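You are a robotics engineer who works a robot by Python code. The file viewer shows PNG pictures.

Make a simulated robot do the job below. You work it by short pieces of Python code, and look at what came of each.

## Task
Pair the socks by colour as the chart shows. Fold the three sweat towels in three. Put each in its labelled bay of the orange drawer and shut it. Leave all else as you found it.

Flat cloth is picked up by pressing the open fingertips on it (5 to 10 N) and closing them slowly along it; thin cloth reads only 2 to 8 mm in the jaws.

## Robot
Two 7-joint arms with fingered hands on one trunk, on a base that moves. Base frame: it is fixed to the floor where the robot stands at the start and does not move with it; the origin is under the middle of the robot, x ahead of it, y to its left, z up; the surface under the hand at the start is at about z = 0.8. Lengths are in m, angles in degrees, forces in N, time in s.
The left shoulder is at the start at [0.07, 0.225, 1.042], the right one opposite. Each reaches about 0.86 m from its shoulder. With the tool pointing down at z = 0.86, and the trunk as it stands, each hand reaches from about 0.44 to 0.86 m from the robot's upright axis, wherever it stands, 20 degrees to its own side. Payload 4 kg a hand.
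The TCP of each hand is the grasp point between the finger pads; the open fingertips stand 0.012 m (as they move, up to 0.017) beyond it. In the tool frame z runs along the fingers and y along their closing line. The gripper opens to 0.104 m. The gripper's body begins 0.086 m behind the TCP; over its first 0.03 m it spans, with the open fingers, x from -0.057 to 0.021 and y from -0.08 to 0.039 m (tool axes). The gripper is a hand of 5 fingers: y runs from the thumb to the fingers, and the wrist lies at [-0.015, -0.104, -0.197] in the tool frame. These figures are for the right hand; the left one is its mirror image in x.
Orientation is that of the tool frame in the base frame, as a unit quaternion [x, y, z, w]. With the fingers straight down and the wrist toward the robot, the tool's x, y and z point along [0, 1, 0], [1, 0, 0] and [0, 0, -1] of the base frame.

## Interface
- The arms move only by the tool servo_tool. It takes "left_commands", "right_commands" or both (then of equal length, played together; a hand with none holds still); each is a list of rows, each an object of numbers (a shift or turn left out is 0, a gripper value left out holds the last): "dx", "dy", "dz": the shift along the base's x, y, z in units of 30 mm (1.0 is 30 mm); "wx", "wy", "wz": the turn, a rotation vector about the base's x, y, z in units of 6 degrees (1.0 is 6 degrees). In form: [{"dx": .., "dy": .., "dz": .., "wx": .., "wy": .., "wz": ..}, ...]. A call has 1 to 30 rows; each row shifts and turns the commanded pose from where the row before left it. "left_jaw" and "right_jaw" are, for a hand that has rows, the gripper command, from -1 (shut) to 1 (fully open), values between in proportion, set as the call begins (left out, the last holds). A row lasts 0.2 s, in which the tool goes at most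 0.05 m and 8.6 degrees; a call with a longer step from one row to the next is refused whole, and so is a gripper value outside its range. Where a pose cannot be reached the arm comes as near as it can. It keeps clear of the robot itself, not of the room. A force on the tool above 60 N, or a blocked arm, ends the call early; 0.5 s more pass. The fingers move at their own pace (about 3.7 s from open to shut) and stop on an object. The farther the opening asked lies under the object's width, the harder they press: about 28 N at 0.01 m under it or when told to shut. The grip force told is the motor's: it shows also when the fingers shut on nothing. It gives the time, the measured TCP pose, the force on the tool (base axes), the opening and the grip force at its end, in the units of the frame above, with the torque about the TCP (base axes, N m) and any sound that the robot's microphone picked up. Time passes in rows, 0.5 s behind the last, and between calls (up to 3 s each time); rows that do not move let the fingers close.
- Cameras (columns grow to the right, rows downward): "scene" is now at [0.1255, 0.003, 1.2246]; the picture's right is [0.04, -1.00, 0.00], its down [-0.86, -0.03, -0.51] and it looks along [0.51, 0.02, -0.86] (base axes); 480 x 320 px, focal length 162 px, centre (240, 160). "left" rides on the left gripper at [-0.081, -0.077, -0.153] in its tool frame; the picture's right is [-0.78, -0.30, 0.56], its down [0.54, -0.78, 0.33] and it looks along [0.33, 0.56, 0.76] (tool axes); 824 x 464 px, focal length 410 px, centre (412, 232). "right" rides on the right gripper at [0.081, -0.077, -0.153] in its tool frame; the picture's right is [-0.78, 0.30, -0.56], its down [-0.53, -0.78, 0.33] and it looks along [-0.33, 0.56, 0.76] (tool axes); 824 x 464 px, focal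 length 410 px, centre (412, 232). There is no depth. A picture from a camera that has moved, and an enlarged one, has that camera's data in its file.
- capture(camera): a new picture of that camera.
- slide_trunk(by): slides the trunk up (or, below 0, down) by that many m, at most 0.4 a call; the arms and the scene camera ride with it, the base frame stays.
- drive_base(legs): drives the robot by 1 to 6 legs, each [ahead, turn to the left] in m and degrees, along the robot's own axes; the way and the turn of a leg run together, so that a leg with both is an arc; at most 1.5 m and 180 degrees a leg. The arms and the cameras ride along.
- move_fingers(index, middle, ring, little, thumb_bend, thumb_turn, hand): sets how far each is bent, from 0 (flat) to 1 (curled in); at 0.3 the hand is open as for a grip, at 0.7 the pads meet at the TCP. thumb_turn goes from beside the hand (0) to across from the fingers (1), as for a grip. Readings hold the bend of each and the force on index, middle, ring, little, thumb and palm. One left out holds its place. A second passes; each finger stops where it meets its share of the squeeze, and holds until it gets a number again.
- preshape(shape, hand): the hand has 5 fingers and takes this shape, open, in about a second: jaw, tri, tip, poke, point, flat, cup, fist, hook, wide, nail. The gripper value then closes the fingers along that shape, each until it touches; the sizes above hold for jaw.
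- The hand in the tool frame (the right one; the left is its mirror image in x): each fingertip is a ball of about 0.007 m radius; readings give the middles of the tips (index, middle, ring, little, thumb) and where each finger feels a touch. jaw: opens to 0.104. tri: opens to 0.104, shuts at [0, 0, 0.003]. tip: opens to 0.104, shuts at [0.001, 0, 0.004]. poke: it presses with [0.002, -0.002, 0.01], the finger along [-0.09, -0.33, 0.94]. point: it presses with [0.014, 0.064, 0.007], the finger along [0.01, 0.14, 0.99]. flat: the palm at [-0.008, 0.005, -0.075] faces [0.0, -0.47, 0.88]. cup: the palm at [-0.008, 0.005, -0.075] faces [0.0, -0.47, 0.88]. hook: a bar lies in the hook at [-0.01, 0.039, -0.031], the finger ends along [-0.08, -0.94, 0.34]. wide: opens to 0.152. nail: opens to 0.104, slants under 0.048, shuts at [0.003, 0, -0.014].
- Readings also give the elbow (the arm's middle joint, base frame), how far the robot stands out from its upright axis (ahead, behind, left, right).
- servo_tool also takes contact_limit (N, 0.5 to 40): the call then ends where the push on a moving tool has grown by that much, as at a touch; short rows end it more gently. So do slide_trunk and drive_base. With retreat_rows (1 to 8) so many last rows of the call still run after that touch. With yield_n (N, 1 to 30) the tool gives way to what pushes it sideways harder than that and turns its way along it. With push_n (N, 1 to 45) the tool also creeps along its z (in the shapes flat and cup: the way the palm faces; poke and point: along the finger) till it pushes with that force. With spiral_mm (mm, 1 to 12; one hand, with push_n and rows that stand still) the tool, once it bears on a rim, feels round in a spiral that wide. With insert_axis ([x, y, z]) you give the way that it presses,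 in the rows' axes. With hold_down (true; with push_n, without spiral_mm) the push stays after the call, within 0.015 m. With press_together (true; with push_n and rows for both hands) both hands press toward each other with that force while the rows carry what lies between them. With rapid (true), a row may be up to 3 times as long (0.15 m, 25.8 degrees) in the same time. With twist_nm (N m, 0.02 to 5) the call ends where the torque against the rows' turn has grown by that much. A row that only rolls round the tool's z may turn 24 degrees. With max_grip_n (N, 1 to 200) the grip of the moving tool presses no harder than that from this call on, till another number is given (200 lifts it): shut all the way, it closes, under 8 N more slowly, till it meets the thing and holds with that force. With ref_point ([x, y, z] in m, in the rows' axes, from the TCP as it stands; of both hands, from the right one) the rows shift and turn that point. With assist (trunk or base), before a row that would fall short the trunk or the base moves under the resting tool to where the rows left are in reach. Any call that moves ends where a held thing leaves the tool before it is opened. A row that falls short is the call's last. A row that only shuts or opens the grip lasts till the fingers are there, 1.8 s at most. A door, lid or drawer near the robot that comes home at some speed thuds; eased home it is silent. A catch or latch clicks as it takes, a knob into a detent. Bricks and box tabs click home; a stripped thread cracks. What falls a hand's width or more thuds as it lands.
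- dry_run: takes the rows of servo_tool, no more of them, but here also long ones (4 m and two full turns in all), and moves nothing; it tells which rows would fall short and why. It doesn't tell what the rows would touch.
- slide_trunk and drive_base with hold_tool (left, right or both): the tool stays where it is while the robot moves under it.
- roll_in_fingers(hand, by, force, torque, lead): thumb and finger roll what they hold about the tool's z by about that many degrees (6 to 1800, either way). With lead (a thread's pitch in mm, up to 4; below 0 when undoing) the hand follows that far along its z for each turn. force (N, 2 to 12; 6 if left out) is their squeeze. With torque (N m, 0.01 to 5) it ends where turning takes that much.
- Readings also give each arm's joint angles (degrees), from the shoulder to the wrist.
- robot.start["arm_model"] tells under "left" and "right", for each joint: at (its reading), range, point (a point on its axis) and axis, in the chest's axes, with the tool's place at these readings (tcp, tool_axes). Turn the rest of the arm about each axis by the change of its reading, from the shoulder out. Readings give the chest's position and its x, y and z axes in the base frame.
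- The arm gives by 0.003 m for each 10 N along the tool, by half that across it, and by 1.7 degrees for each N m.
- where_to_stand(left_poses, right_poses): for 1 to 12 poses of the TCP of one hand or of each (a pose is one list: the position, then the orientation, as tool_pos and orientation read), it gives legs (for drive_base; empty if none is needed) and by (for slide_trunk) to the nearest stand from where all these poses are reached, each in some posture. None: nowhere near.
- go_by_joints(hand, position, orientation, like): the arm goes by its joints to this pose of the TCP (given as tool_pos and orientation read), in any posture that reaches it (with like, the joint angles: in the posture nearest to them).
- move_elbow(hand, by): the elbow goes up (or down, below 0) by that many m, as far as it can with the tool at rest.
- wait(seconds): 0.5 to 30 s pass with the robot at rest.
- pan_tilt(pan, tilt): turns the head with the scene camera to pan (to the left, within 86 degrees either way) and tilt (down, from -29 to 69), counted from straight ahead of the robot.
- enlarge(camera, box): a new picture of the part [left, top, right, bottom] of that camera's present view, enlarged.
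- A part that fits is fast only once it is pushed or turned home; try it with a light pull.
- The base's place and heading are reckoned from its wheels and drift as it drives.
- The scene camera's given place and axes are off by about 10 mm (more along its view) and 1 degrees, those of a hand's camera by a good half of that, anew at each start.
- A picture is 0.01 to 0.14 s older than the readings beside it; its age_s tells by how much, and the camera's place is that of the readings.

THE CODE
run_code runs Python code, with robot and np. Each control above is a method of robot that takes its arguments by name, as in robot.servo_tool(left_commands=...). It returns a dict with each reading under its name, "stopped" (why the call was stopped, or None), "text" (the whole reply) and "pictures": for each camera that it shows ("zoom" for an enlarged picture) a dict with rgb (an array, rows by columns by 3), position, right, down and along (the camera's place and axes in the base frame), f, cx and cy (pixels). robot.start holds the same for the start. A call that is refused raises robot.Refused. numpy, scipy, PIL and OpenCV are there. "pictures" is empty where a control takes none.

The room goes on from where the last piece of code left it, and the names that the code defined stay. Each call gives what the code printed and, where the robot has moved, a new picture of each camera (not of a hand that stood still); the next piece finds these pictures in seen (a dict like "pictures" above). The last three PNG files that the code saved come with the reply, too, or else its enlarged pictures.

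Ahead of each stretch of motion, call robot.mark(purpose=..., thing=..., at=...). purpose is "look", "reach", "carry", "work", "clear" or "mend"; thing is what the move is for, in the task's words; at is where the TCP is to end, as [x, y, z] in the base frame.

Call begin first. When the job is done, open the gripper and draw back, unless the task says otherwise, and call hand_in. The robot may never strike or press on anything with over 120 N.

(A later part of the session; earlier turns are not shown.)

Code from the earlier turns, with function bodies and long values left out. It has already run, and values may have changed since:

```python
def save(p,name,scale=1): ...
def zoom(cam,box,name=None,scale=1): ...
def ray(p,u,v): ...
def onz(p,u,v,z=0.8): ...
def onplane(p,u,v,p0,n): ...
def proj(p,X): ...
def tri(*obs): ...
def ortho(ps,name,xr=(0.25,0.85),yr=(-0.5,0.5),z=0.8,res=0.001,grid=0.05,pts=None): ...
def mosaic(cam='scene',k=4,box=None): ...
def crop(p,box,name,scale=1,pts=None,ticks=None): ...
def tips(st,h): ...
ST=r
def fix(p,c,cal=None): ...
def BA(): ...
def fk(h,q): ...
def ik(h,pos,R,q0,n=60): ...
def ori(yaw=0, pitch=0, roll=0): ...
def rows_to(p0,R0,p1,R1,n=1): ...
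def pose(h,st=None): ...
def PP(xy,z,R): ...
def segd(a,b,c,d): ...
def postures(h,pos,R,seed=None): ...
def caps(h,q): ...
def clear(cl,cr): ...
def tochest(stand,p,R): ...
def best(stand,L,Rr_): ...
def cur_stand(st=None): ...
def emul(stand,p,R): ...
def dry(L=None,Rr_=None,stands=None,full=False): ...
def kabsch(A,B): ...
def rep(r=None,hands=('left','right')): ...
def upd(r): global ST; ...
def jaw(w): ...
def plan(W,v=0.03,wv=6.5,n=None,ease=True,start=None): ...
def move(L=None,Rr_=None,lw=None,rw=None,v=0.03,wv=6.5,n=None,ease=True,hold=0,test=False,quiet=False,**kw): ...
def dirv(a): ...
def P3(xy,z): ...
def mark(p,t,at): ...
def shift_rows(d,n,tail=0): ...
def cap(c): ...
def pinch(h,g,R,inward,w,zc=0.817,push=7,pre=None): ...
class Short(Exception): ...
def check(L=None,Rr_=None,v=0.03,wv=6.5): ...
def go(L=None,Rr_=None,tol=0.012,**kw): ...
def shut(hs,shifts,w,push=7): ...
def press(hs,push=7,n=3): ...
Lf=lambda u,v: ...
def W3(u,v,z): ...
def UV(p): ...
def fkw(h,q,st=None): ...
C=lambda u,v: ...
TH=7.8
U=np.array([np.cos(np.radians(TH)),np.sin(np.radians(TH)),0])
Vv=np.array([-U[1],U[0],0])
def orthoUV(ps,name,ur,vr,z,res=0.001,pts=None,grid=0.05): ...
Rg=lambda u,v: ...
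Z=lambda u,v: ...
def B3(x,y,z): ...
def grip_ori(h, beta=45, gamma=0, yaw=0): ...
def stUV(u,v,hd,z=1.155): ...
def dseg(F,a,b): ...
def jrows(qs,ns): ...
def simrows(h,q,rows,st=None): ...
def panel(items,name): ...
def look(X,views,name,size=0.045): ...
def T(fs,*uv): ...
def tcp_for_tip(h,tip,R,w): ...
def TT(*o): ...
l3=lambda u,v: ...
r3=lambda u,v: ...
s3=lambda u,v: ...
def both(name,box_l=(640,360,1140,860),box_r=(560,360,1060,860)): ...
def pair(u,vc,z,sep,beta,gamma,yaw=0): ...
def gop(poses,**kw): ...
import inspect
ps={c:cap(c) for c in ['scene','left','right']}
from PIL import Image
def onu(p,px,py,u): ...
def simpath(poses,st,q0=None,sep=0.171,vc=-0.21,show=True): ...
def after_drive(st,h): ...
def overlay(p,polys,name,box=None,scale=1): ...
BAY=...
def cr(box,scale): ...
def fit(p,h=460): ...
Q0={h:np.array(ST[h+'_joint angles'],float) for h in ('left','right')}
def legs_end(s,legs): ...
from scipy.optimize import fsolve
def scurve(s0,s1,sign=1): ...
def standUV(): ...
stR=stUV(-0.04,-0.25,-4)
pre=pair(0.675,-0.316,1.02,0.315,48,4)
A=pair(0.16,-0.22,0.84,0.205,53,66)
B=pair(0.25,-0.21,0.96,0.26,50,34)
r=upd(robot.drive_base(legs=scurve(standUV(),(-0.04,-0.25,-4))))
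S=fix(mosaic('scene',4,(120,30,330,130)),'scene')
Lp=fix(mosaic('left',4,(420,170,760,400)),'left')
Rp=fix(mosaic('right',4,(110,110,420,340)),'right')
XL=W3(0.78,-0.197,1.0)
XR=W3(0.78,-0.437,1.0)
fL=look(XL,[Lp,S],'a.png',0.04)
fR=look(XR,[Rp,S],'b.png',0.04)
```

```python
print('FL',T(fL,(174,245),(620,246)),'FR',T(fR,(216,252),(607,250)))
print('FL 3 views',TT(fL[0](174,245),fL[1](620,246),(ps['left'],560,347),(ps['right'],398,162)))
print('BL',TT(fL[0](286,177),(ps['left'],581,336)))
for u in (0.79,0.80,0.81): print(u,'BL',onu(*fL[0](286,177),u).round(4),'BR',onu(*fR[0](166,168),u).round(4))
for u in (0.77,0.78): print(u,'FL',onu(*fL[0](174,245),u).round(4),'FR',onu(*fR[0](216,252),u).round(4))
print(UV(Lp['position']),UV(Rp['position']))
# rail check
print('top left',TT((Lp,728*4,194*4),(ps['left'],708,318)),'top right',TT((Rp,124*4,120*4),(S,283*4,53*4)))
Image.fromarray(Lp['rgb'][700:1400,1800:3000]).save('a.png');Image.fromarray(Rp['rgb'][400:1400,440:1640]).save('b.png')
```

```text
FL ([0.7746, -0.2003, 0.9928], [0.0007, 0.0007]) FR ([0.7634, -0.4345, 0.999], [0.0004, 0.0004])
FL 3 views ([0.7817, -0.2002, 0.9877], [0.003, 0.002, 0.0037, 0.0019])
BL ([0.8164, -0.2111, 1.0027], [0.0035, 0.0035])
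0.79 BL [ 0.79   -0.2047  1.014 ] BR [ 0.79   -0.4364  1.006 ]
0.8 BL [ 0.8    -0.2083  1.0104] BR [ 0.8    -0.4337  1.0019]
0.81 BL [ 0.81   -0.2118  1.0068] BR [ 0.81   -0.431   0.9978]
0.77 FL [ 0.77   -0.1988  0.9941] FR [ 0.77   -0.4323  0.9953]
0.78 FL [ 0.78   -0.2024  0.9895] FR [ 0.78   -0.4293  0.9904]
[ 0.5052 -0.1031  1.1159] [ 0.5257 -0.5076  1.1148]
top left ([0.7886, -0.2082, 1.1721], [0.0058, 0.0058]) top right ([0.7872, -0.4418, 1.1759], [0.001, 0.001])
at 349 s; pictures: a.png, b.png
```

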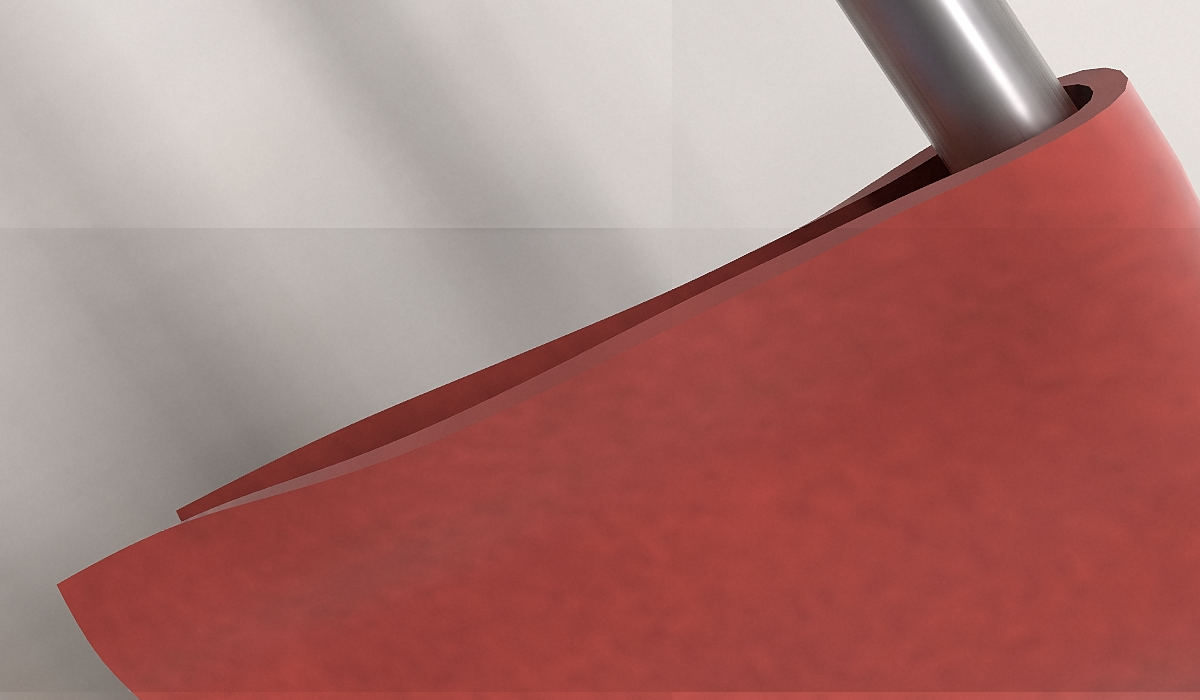

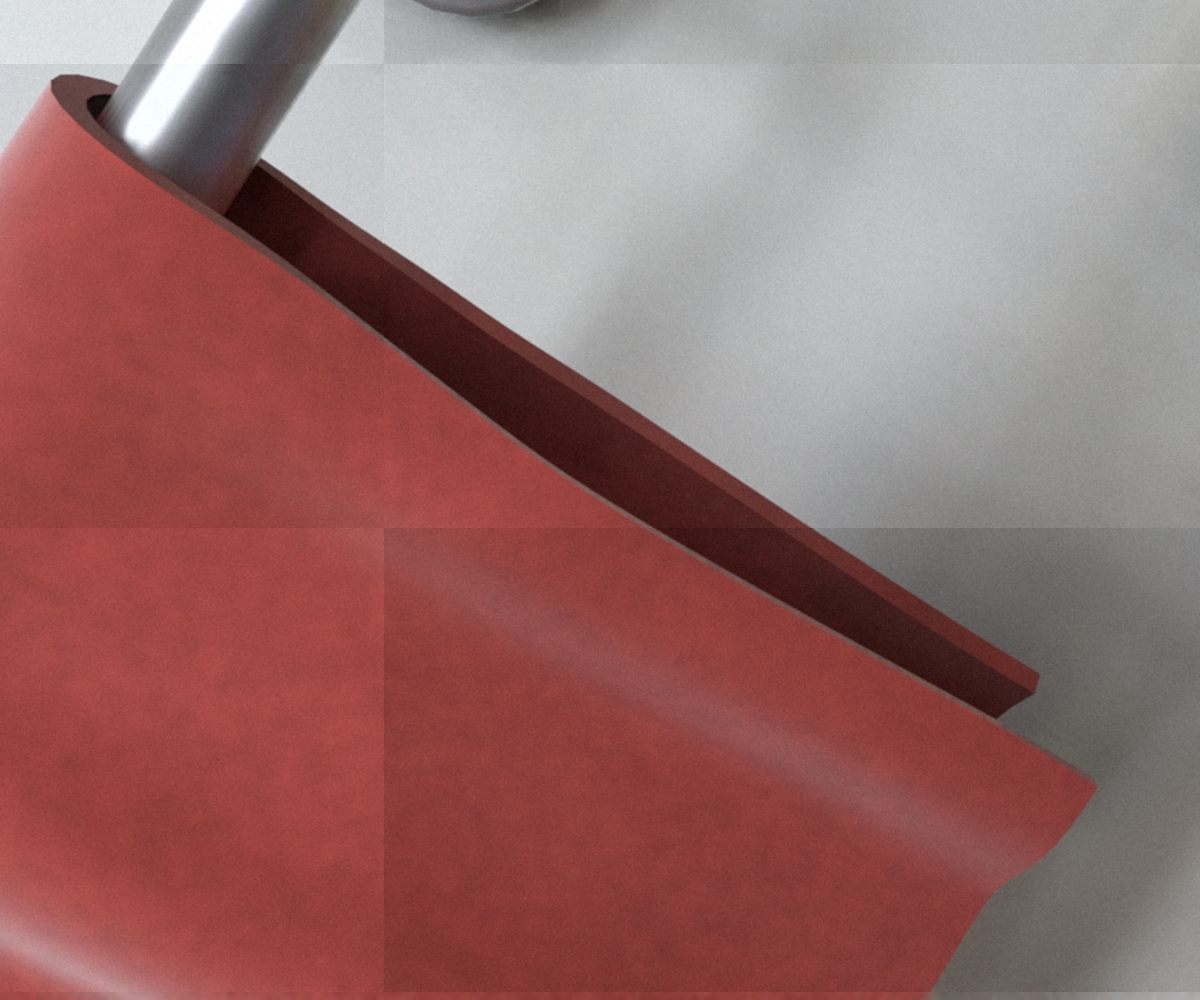

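```python
RL=grip_ori('left',48,4); RR=grip_ori('right',48,4)
tL=tcp_for_tip('left',W3(0.788,-0.183,1.014),RL,0.06); tR=tcp_for_tip('right',W3(0.779,-0.451,1.019),RR,0.06)
print(UV(tL),UV(tR))
mark('reach','red sweat towel',(tL+tR)/2)
r=go([(tL-U*0.035+Vv*0.015,RL),(tL,RL)],[(tR-U*0.035-Vv*0.015,RR),(tR,RR)],v=0.018)
Lp2=fix(mosaic('left',4,(330,170,620,400)),'left'); Rp2=fix(mosaic('right',4,(230,130,500,400)),'right')
Image.fromarray(Lp2['rgb'][700:1500,1300:2400]).save('a.png');Image.fromarray(Rp2['rgb'][700:1500,900:2000]).save('b.png')
```

```text
[ 0.7596 -0.2082  1.01  ] [ 0.7506 -0.4258  1.015 ]
t 351.7 stopped: None | base [-0.0041, -0.257, 4.7] chest z 1.1536
  left [0.7808, -0.1031, 1.0109] ypr [ 56.1  -2.6 -87. ] F [-0.3, 0.1, 2.4] w 0.0596 gf 0.0 ff [0.0, 0.0, 0.0, 0.0, 0.0, 0.0] q [47, 13, -40, 74, -24, -37, 148]
  right [0.801, -0.3208, 1.0151] ypr [-40.2  -2.7  86.8] F [-1.5, -0.7, -2.2] w 0.0596 gf 0.1 ff [0.0, 0.0, 0.0, 0.0, 0.1, 0.1] q [45, 18, -32, 74, -4, -27, 129]
  > left joints allow a turn about the tool's z of: [30.0, -160.0]
  > right joints allow a turn about the tool's z of: [130.0, -90.0]
at 352 s; pictures: scene, right, left, a.png, b.png
```

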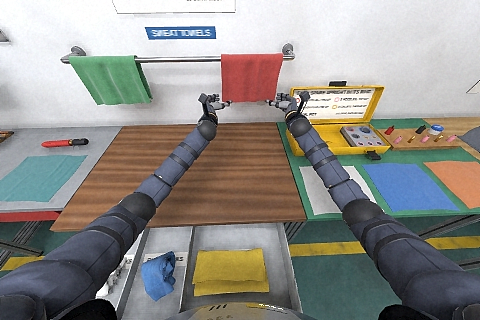

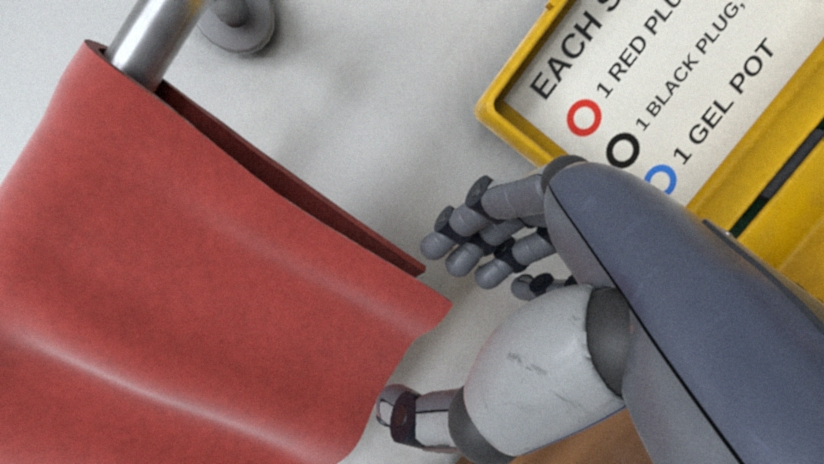

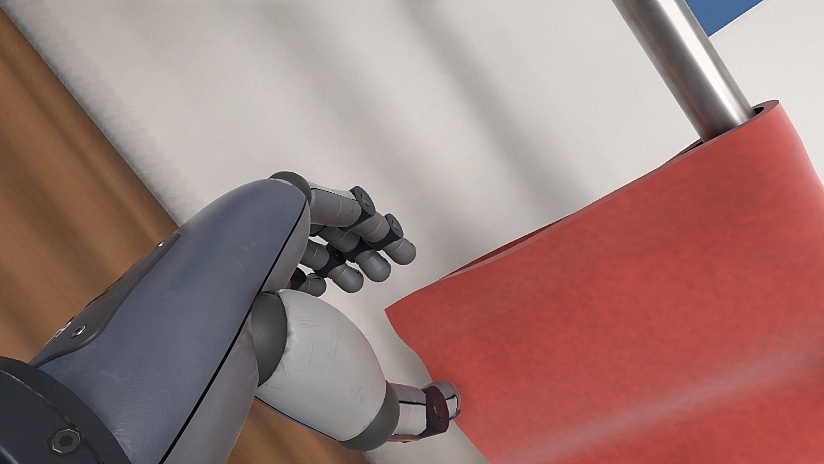

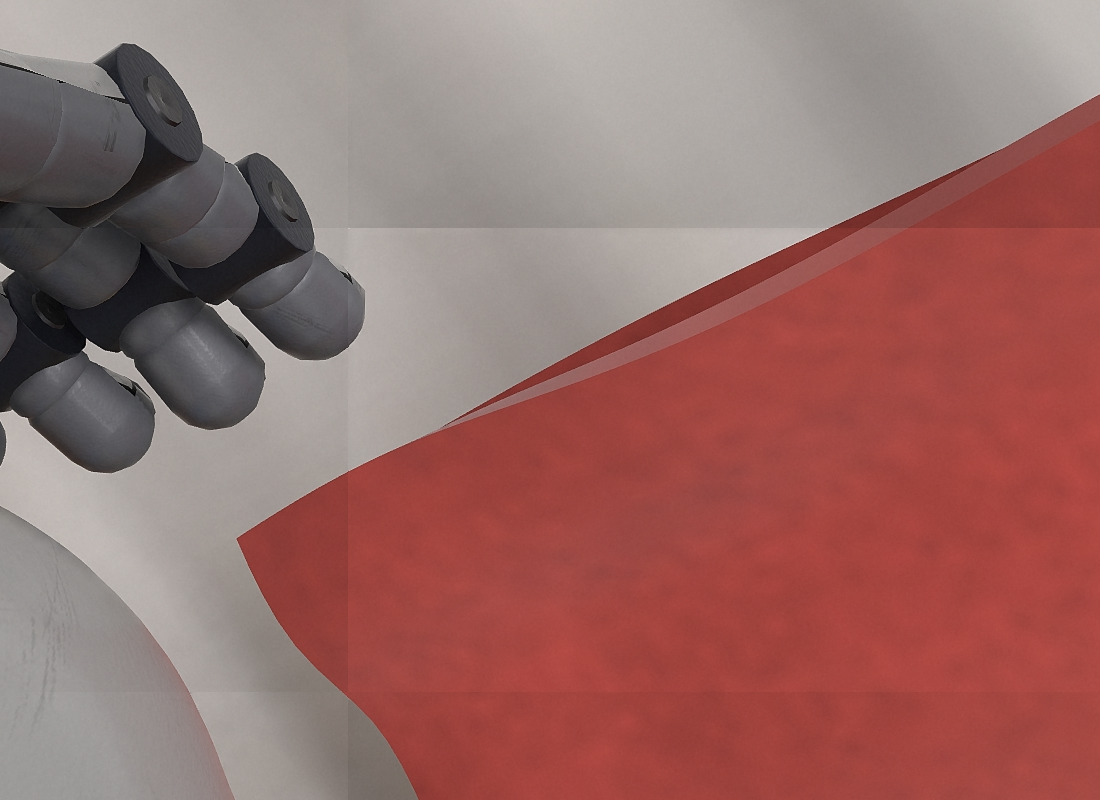

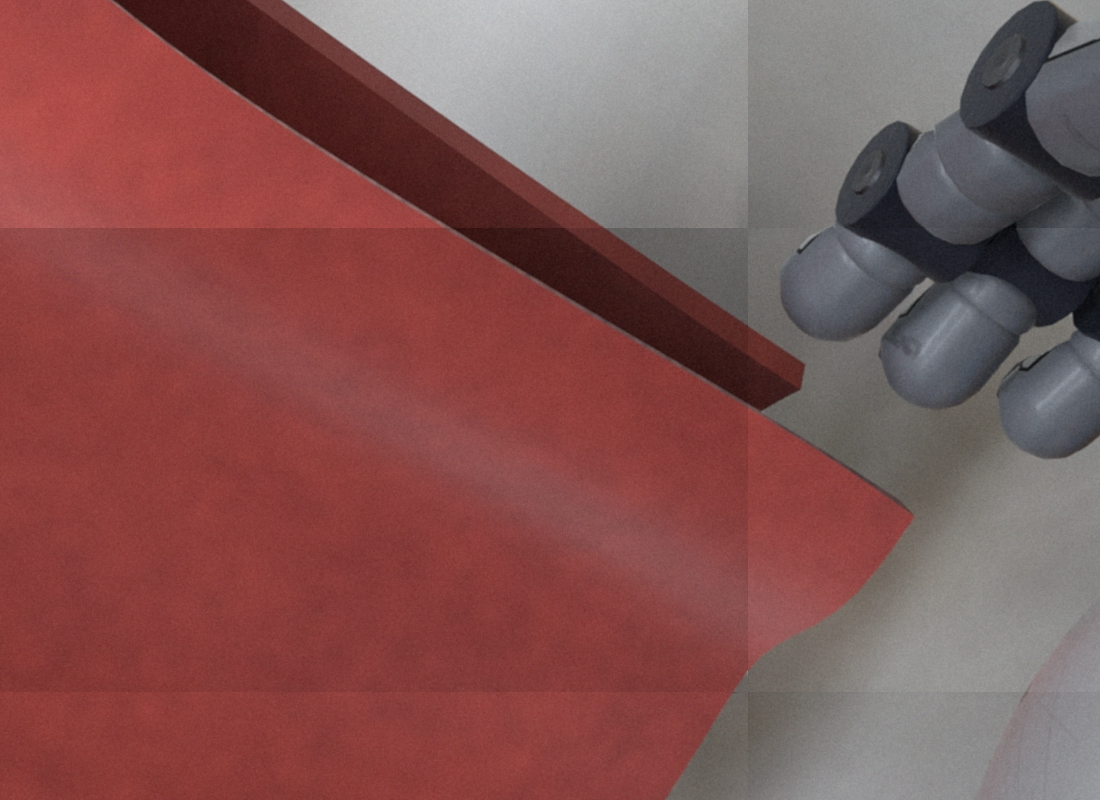

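```python
print('FL',TT(fL[0](174,245),(Lp2,1300+237,700+539)),TT(fL[0](174,245),fL[1](620,246),(Lp2,1300+237,700+539)))
print('FR',TT(fR[0](216,252),(Rp2,900+913,700+517)),TT(fR[0](216,252),fR[1](607,250),(Rp2,900+913,700+517)))
print('BR',TT(fR[0](166,168),(Rp2,900+801,700+389)))
for h,p in (('left',Lp2),('right',Rp2)):
    t=tips(ST,h); print(h,[UV(a).round(3).tolist() for a in t],proj(p,t[0]).round())
```

```text
FL ([0.775, -0.2012, 0.9914], [0.0007, 0.0007]) ([0.7728, -0.2004, 0.9933], [0.0007, 0.0012, 0.0011])
FR ([0.7654, -0.4335, 0.9974], [0.0002, 0.0002]) ([0.7628, -0.4343, 0.9992], [0.0005, 0.0005, 0.0004])
BR ([0.7999, -0.4334, 1.0017], [0.0004, 0.0004])
left [[0.788, -0.183, 1.014], [0.786, -0.183, 0.998], [0.783, -0.18, 0.982], [0.773, -0.17, 0.968], [0.736, -0.238, 1.012]] [1614. 1000.]
right [[0.779, -0.451, 1.019], [0.777, -0.451, 1.002], [0.775, -0.454, 0.986], [0.763, -0.461, 0.972], [0.727, -0.397, 1.017]] [1735.  972.]
at 352 s; pictures: none, as the robot has not moved
```

```python
gL=tcp_for_tip('left',W3(0.791,-0.214,1.013),RL,0.06); gR=tcp_for_tip('right',W3(0.783,-0.420,1.018),RR,0.06)
mark('reach','red sweat towel',(gL+gR)/2)
r=go([(tL+U*0.003-Vv*0.008,RL),(gL,RL)],[(tR+U*0.004+Vv*0.008,RR),(gR,RR)],n=5,ease=False,quiet=True)
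a=cap('left');b=cap('right')
r=move([(gL+Vv*0.008,RL)],[(gR-Vv*0.008,RR)],lw=0,rw=0,n=11,ease=False,hold=3)
Image.fromarray(np.hstack([np.asarray(a['rgb'])[130:464,230:620],np.asarray(b['rgb'])[130:464,220:610]]).astype(np.uint8)).resize((1560,668),Image.LANCZOS).save('a.png')
print([UV(pose(h)[0]).round(3) for h in ('left','right')])
```

```text
t 359.2 stopped: None | base [-0.0041, -0.257, 4.7] chest z 1.1535
  left [0.7864, -0.1258, 1.0091] ypr [ 55.9  -2.8 -87.2] F [0.4, -0.2, 2.4] w 0.0 gf 28.3 ff [0.0, 0.0, 0.0, 0.1, 0.0, 0.1] q [47, 10, -39, 72, -27, -37, 149]
  right [0.8026, -0.2962, 1.0142] ypr [-40.2  -2.8  87.5] F [-1.5, -0.7, -2.4] w 0.0 gf 27.7 ff [0.0, 0.0, 0.0, 0.0, 0.0, 0.0] q [45, 14, -32, 73, -9, -27, 130]
  > left joints allow a turn about the tool's z of: [30.0, -150.0]
  > right joints allow a turn about the tool's z of: [120.0, -90.0]
[array([ 0.762, -0.231,  1.009]), array([ 0.755, -0.402,  1.014])]
at 359 s; pictures: scene, right, left, a.png
```

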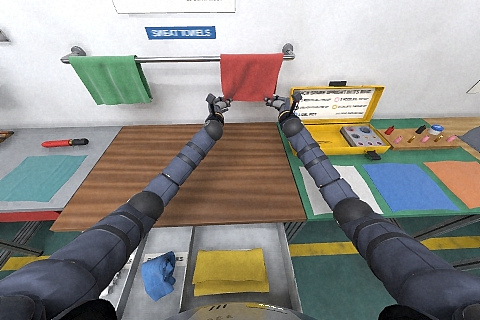

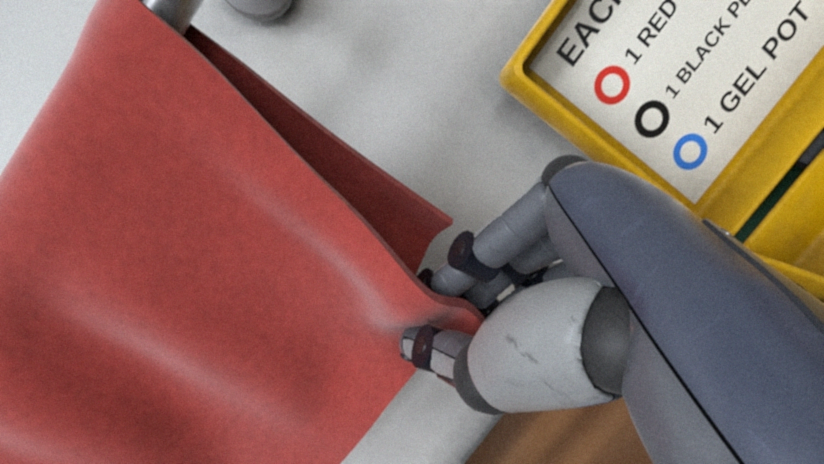

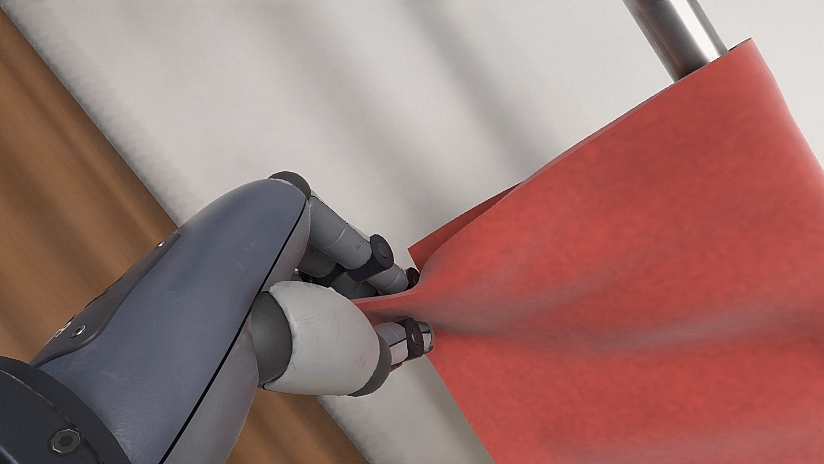

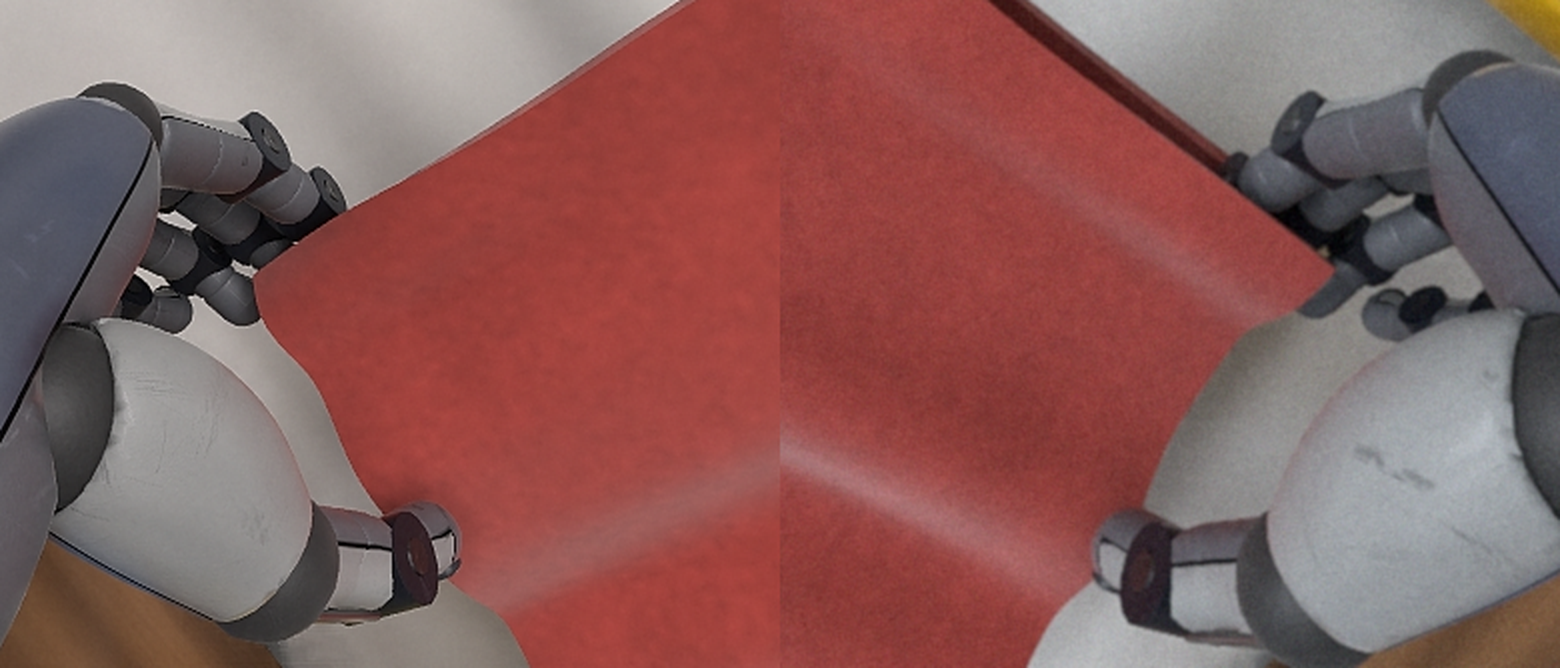

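```python
mark('carry','red sweat towel',W3(0.49,-0.295,1.175))
r=gop([(0.70,-0.315,1.035,0.172,47,8),(0.62,-0.308,1.085,0.172,45,14),(0.54,-0.30,1.145,0.172,43,23),(0.49,-0.295,1.175,0.172,42,29,-2)],v=0.02)
```

```text
t 363.6 stopped: None | base [-0.0041, -0.257, 4.7] chest z 1.1551
  left [0.5169, -0.1398, 1.1752] ypr [ 51.5 -21.1 -69.7] F [1.3, -0.5, 1.9] w 0.0 gf 27.4 ff [0.0, 0.0, 0.0, 0.0, 0.0, 0.1] q [59, 18, -29, 132, 25, -113, 134]
  right [0.5342, -0.3109, 1.1746] ypr [-40.1 -21.2  69.3] F [0.0, -1.2, -1.7] w 0.0 gf 28.1 ff [0.0, 0.0, 0.0, 0.0, 0.0, 0.0] q [59, 26, -27, 132, 34, -107, 134]
  > left joints allow a turn about the tool's z of: [360.0, -30.0]
  > right joints allow a turn about the tool's z of: [40.0, -360.0]
at 364 s; pictures: scene, right, left
```

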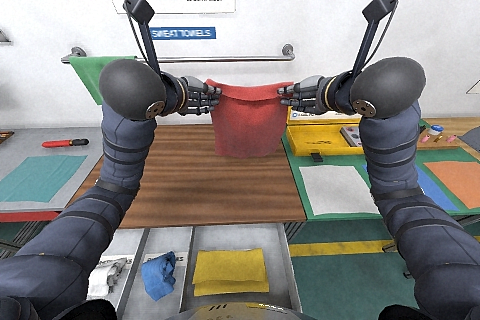

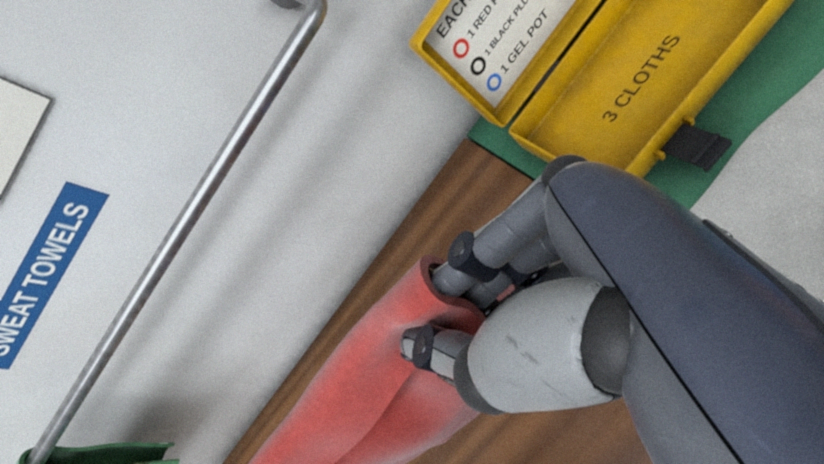

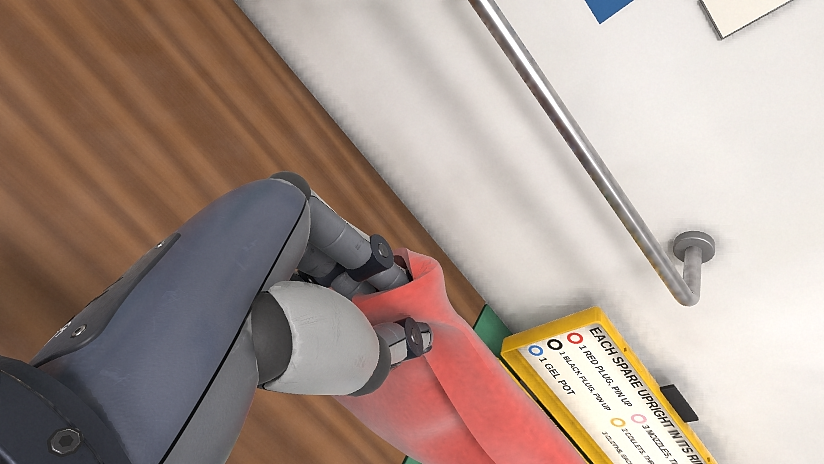

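```python
mark('carry','red sweat towel',W3(0.25,-0.218,1.02))
r=upd(robot.drive_base(legs=[[-0.27,6]])); print(standUV(),[UV(pose(h)[0]).round(3) for h in ('left','right')])
r=gop([(0.238,-0.222,1.10,0.172,42,36),(0.248,-0.218,1.02,0.172,42,44)],v=0.025)
S=fix(mosaic('scene',4,(170,90,310,240)),'scene')
overlay(S,BAY,'a.png',(680,400,1240,960),1.6)
```

```text
[-0.3181 -0.2474  2.8   ] [array([ 0.209, -0.153,  1.175]), array([ 0.221, -0.325,  1.174])]
t 369.5 stopped: None | base [-0.2816, -0.2883, 10.6] chest z 1.1547
  left [0.2629, -0.0971, 1.0202] ypr [ 58.8 -31.  -57.6] F [0.6, -2.6, 4.7] w 0.0 gf 28.0 ff [0.1, 0.0, 0.1, 0.1, 0.0, 0.0] q [40, 24, -27, 122, 30, -96, 126]
  right [0.2858, -0.2674, 1.0203] ypr [-43.6 -31.1  57. ] F [-0.5, -1.8, -2.2] w 0.0 gf 28.1 ff [0.1, 0.0, 0.1, 0.1, 0.0, 0.0] q [44, 25, -35, 124, 27, -100, 138]
  > left joints allow a turn about the tool's z of: [360.0, -60.0]
  > right joints allow a turn about the tool's z of: [50.0, -360.0]
at 371 s; pictures: scene, right, left, a.png
```

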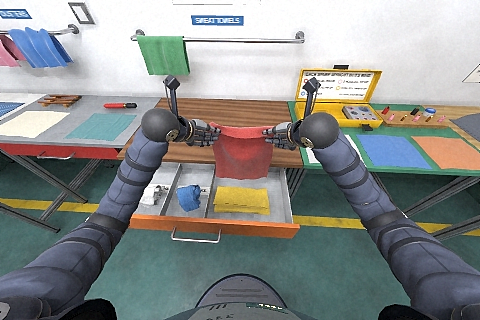

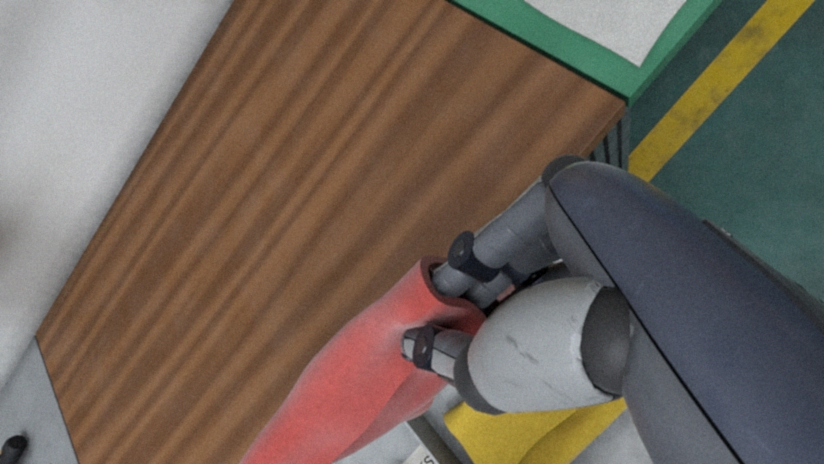

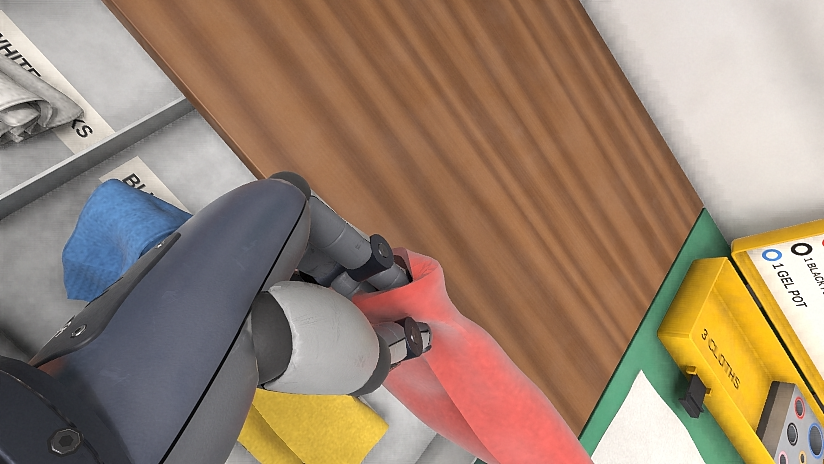

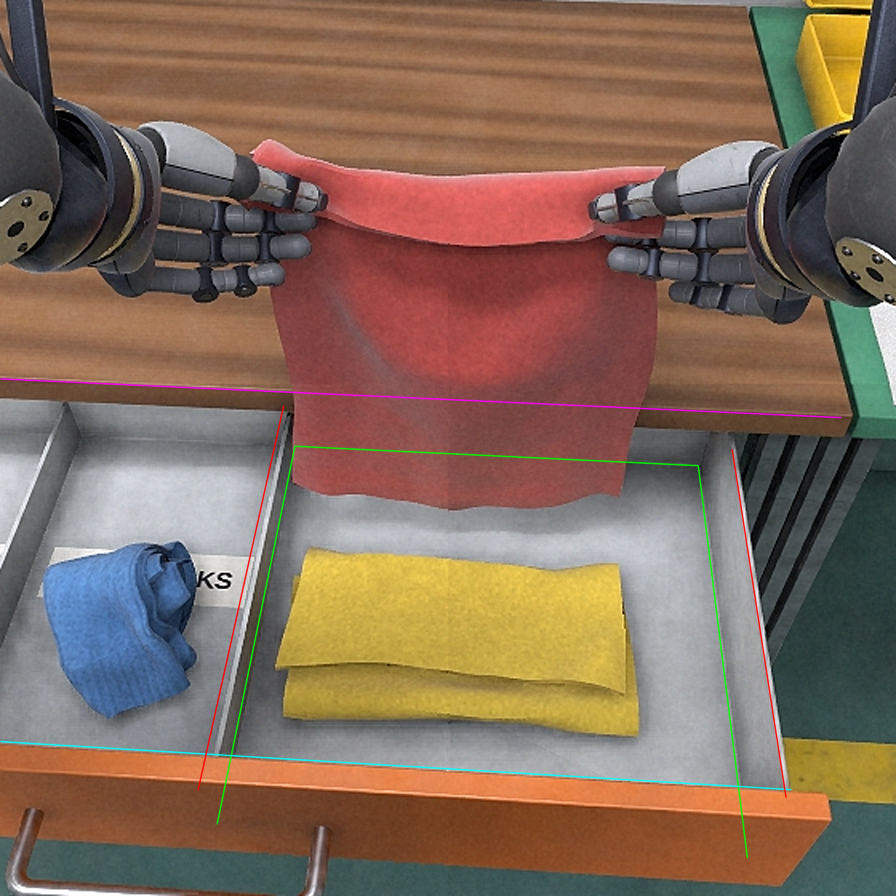

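```python
c=cr((680,400),1.6)
for u in (0.255,0.27,0.285):
    a=onu(S,*c(294,483),u); b=onu(S,*c(621,496),u); m=onu(S,*c(455,509),u)
    print(u,a.round(3),b.round(3),m.round(3),np.linalg.norm(a-b).round(3))
print('yellow',[UV(onz(S,*c(x,y),z)).round(3).tolist() for x,y,z in [(308,548,0.684),(619,564,0.684),(460,560,0.68),(285,717,0.668),(638,736,0.668),(277,667,0.68),(625,693,0.68)]])
Lp=cap('left');Rp=cap('right')
print('R far',TT((Lp,388,425),(S,*c(619,564))),'L far',TT((Rp,444,417),(S,*c(308,548))))
```

```text
0.255 [ 0.255 -0.098  0.752] [ 0.255 -0.334  0.756] [ 0.255 -0.215  0.73 ] 0.236
0.27 [ 0.27  -0.093  0.732] [ 0.27  -0.337  0.736] [ 0.27  -0.215  0.708] 0.244
0.285 [ 0.285 -0.089  0.711] [ 0.285 -0.341  0.715] [ 0.285 -0.214  0.687] 0.252
yellow [[0.244, -0.103, 0.684], [0.244, -0.341, 0.684], [0.243, -0.22, 0.68], [0.115, -0.105, 0.668], [0.117, -0.35, 0.668], [0.147, -0.096, 0.68], [0.142, -0.341, 0.68]]
R far ([0.2482, -0.3404, 0.6749], [0.0023, 0.0023]) L far ([0.2497, -0.1024, 0.6734], [0.0014, 0.0014])
at 372 s; pictures: none, as the robot has not moved
```

```python
mark('work','red sweat towel',W3(0.108,-0.224,0.866))
r=gop([(0.243,-0.222,0.992,0.172,42,46),(0.203,-0.224,0.965,0.172,42,48),(0.108,-0.224,0.866,0.172,42,53)],v=0.014)
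Lp=cap('left');Rp=cap('right')
S=fix(mosaic('scene',4,(170,130,310,260)),'scene')
G=[([(u,-0.08,0.69),(u,-0.37,0.69)],(0,0,255)) for u in (0.11,0.13)]
overlay(S,G,'a.png',(680,560,1240,1000),1.6)
orthoUV([Lp],'b.png',(0.05,0.33),(-0.40,-0.05),0.685,res=0.0006);orthoUV([Rp],'c.png',(0.05,0.33),(-0.40,-0.05),0.685,res=0.0006)
```

```text
t 375.5 stopped: None | base [-0.2816, -0.2883, 10.6] chest z 1.1548
  left [0.1255, -0.1217, 0.8658] ypr [ 64.3 -36.5 -47.9] F [1.4, -0.6, 3.9] w 0.0 gf 27.9 ff [0.0, 0.0, 0.1, 0.1, 0.0, 0.1] q [10, 33, -33, 138, 18, -88, 134]
  right [0.1488, -0.2929, 0.8661] ypr [-48.4 -36.   48.6] F [-1.5, -1.2, -1.8] w 0.0 gf 28.6 ff [0.1, 0.0, 0.1, 0.0, 0.0, 0.0] q [16, 35, -45, 140, 11, -92, 148]
  > left joints allow a turn about the tool's z of: [360.0, -50.0]
  > right joints allow a turn about the tool's z of: [50.0, -220.0]
at 376 s; pictures: scene, right, left, a.png, b.png, c.png
```

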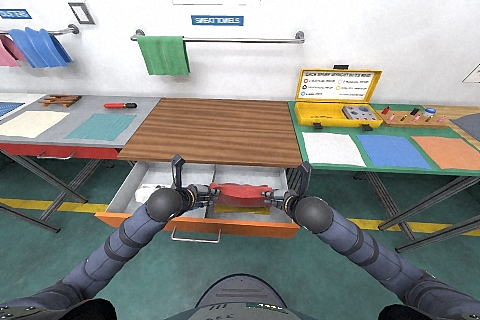

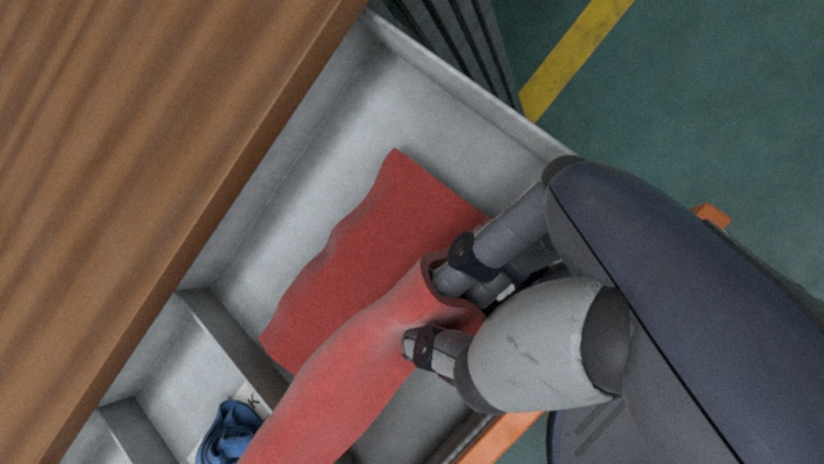

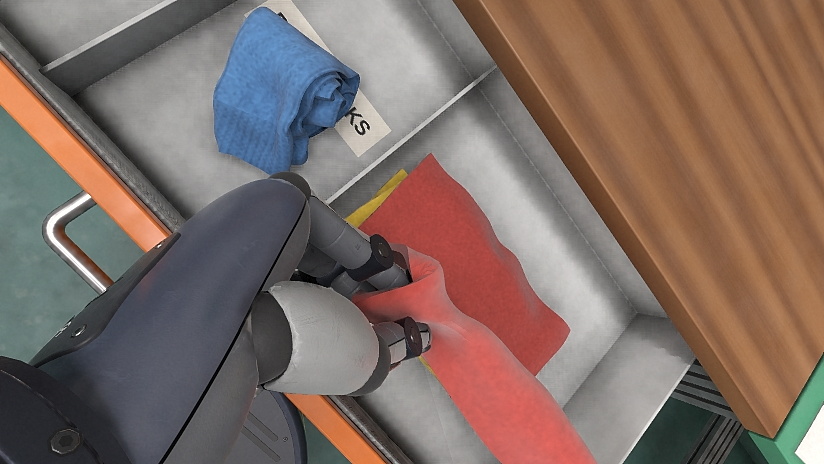

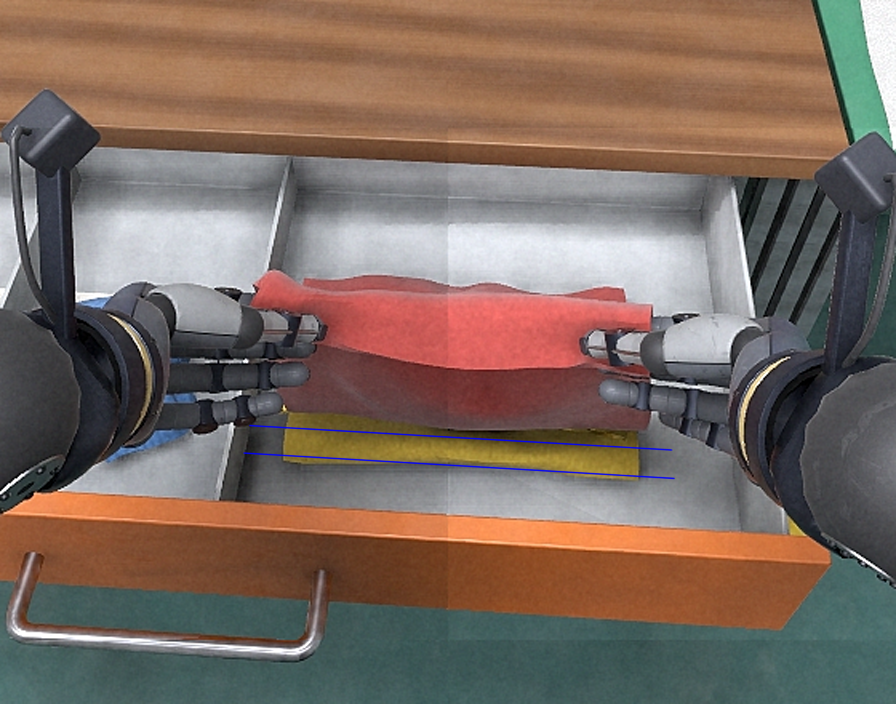

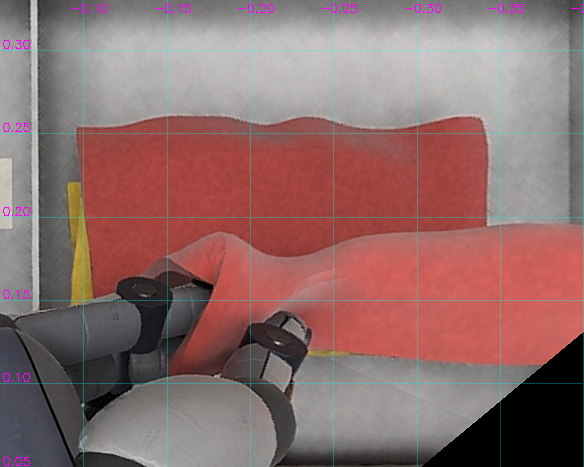

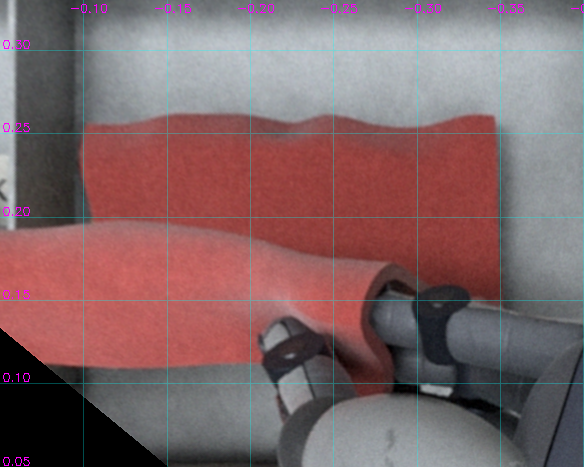

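```python
mark('work','red sweat towel',W3(0.118,-0.224,0.925))
P=pair(0.118,-0.224,0.925,0.172,41,50)
print(check([P[0]],[P[1]]))
r=gop([(0.118,-0.224,0.925,0.172,41,50)],v=0.014)
Lp=cap('left');Rp=cap('right')
orthoUV([Lp],'b.png',(0.05,0.33),(-0.40,-0.05),0.685,res=0.0006);orthoUV([Rp],'c.png',(0.05,0.33),(-0.40,-0.05),0.685,res=0.0006)
```

```text
(True, 'every row is in reach')
t 377.7 stopped: None | base [-0.2816, -0.2883, 10.6] chest z 1.1547
  left [0.1356, -0.1208, 0.9253] ypr [ 61.2 -35.2 -52. ] F [-0.4, -1.6, 1.7] w 0.0 gf 28.4 ff [0.0, 0.1, 0.0, 0.0, 0.1, 0.0] q [17, 32, -30, 142, 23, -96, 134]
  right [0.1597, -0.2911, 0.9252] ypr [-45.6 -35.5  51.9] F [-1.4, -1.4, -0.5] w 0.0 gf 28.5 ff [0.0, 0.0, 0.0, 0.0, 0.0, 0.1] q [22, 32, -40, 144, 18, -100, 146]
  > left joints allow a turn about the tool's z of: [360.0, -50.0]
  > right joints allow a turn about the tool's z of: [40.0, 0.0]
at 379 s; pictures: scene, right, left, b.png, c.png
```

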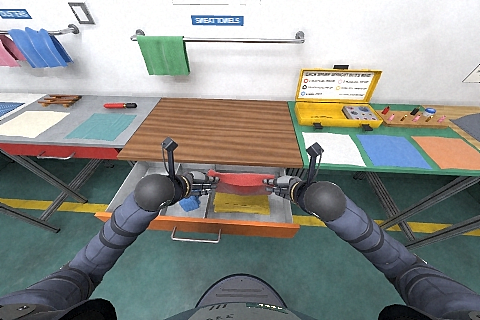

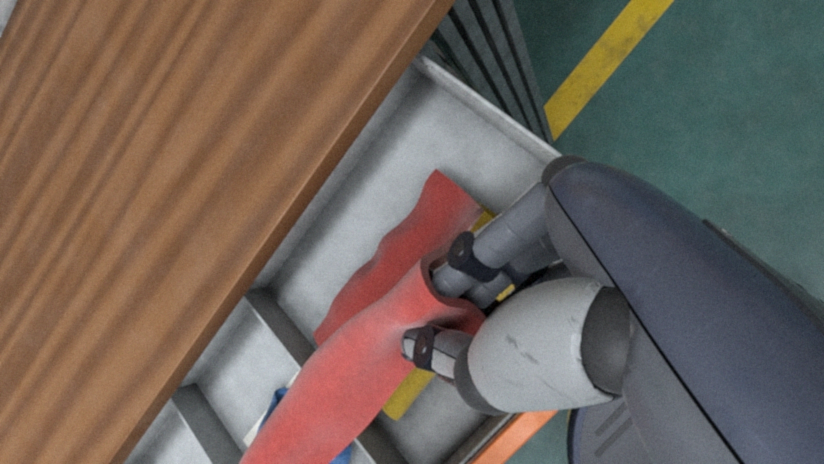

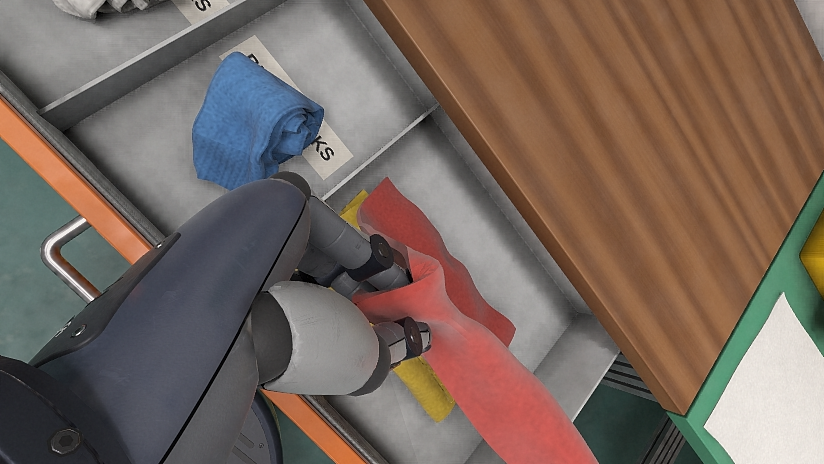

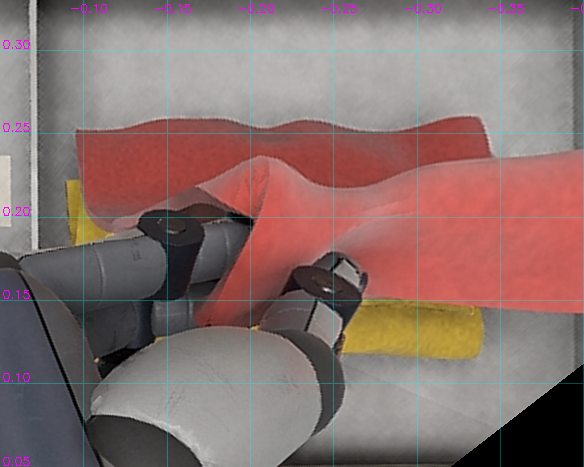

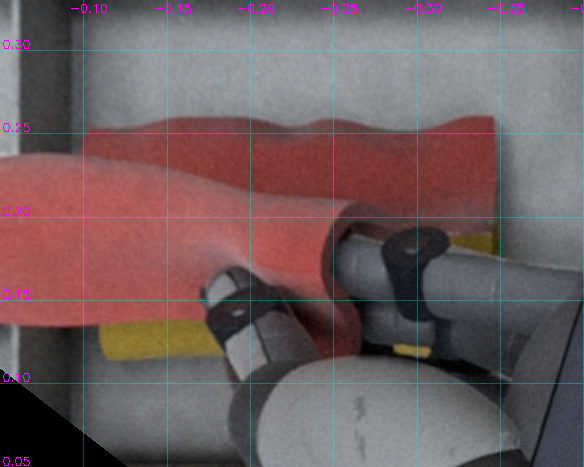

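```python
a=fix(zoom('left',(340,150,560,360)),'left'); b=fix(zoom('right',(290,150,510,360)),'right')
Image.fromarray(np.vstack([a['rgb'],b['rgb']])).save('a.png')
print('far-left',TT((Lp,388,177),(Rp,314,337)),'far-right',TT((Lp,515,324),(Rp,437,169)))
```

```text
far-left ([0.2542, -0.0968, 0.6785], [0.0014, 0.0014]) far-right ([0.2703, -0.345, 0.6635], [0.002, 0.002])
at 379 s; pictures: a.png
```

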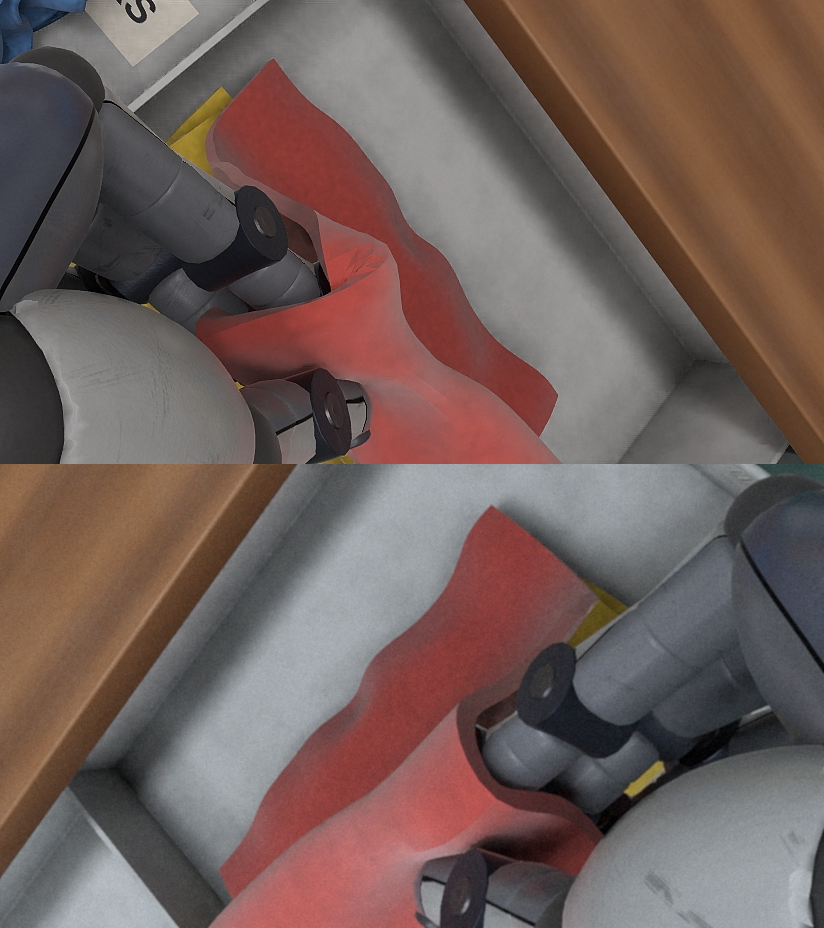

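```python
mark('work','red sweat towel',W3(0.078,-0.226,0.925))
r=upd(robot.drive_base(legs=[[-0.04,0]])); print(standUV(),[UV(pose(h)[0]).round(3) for h in ('left','right')])
Lp=cap('left');Rp=cap('right')
orthoUV([Lp],'b.png',(0.05,0.33),(-0.40,-0.05),0.685,res=0.0006);orthoUV([Rp],'c.png',(0.05,0.33),(-0.40,-0.05),0.685,res=0.0006)
```

```text
[-0.3545 -0.2551  2.8   ] [array([ 0.079, -0.139,  0.925]), array([ 0.08 , -0.311,  0.925])]
at 381 s; pictures: scene, right, left, b.png, c.png
```

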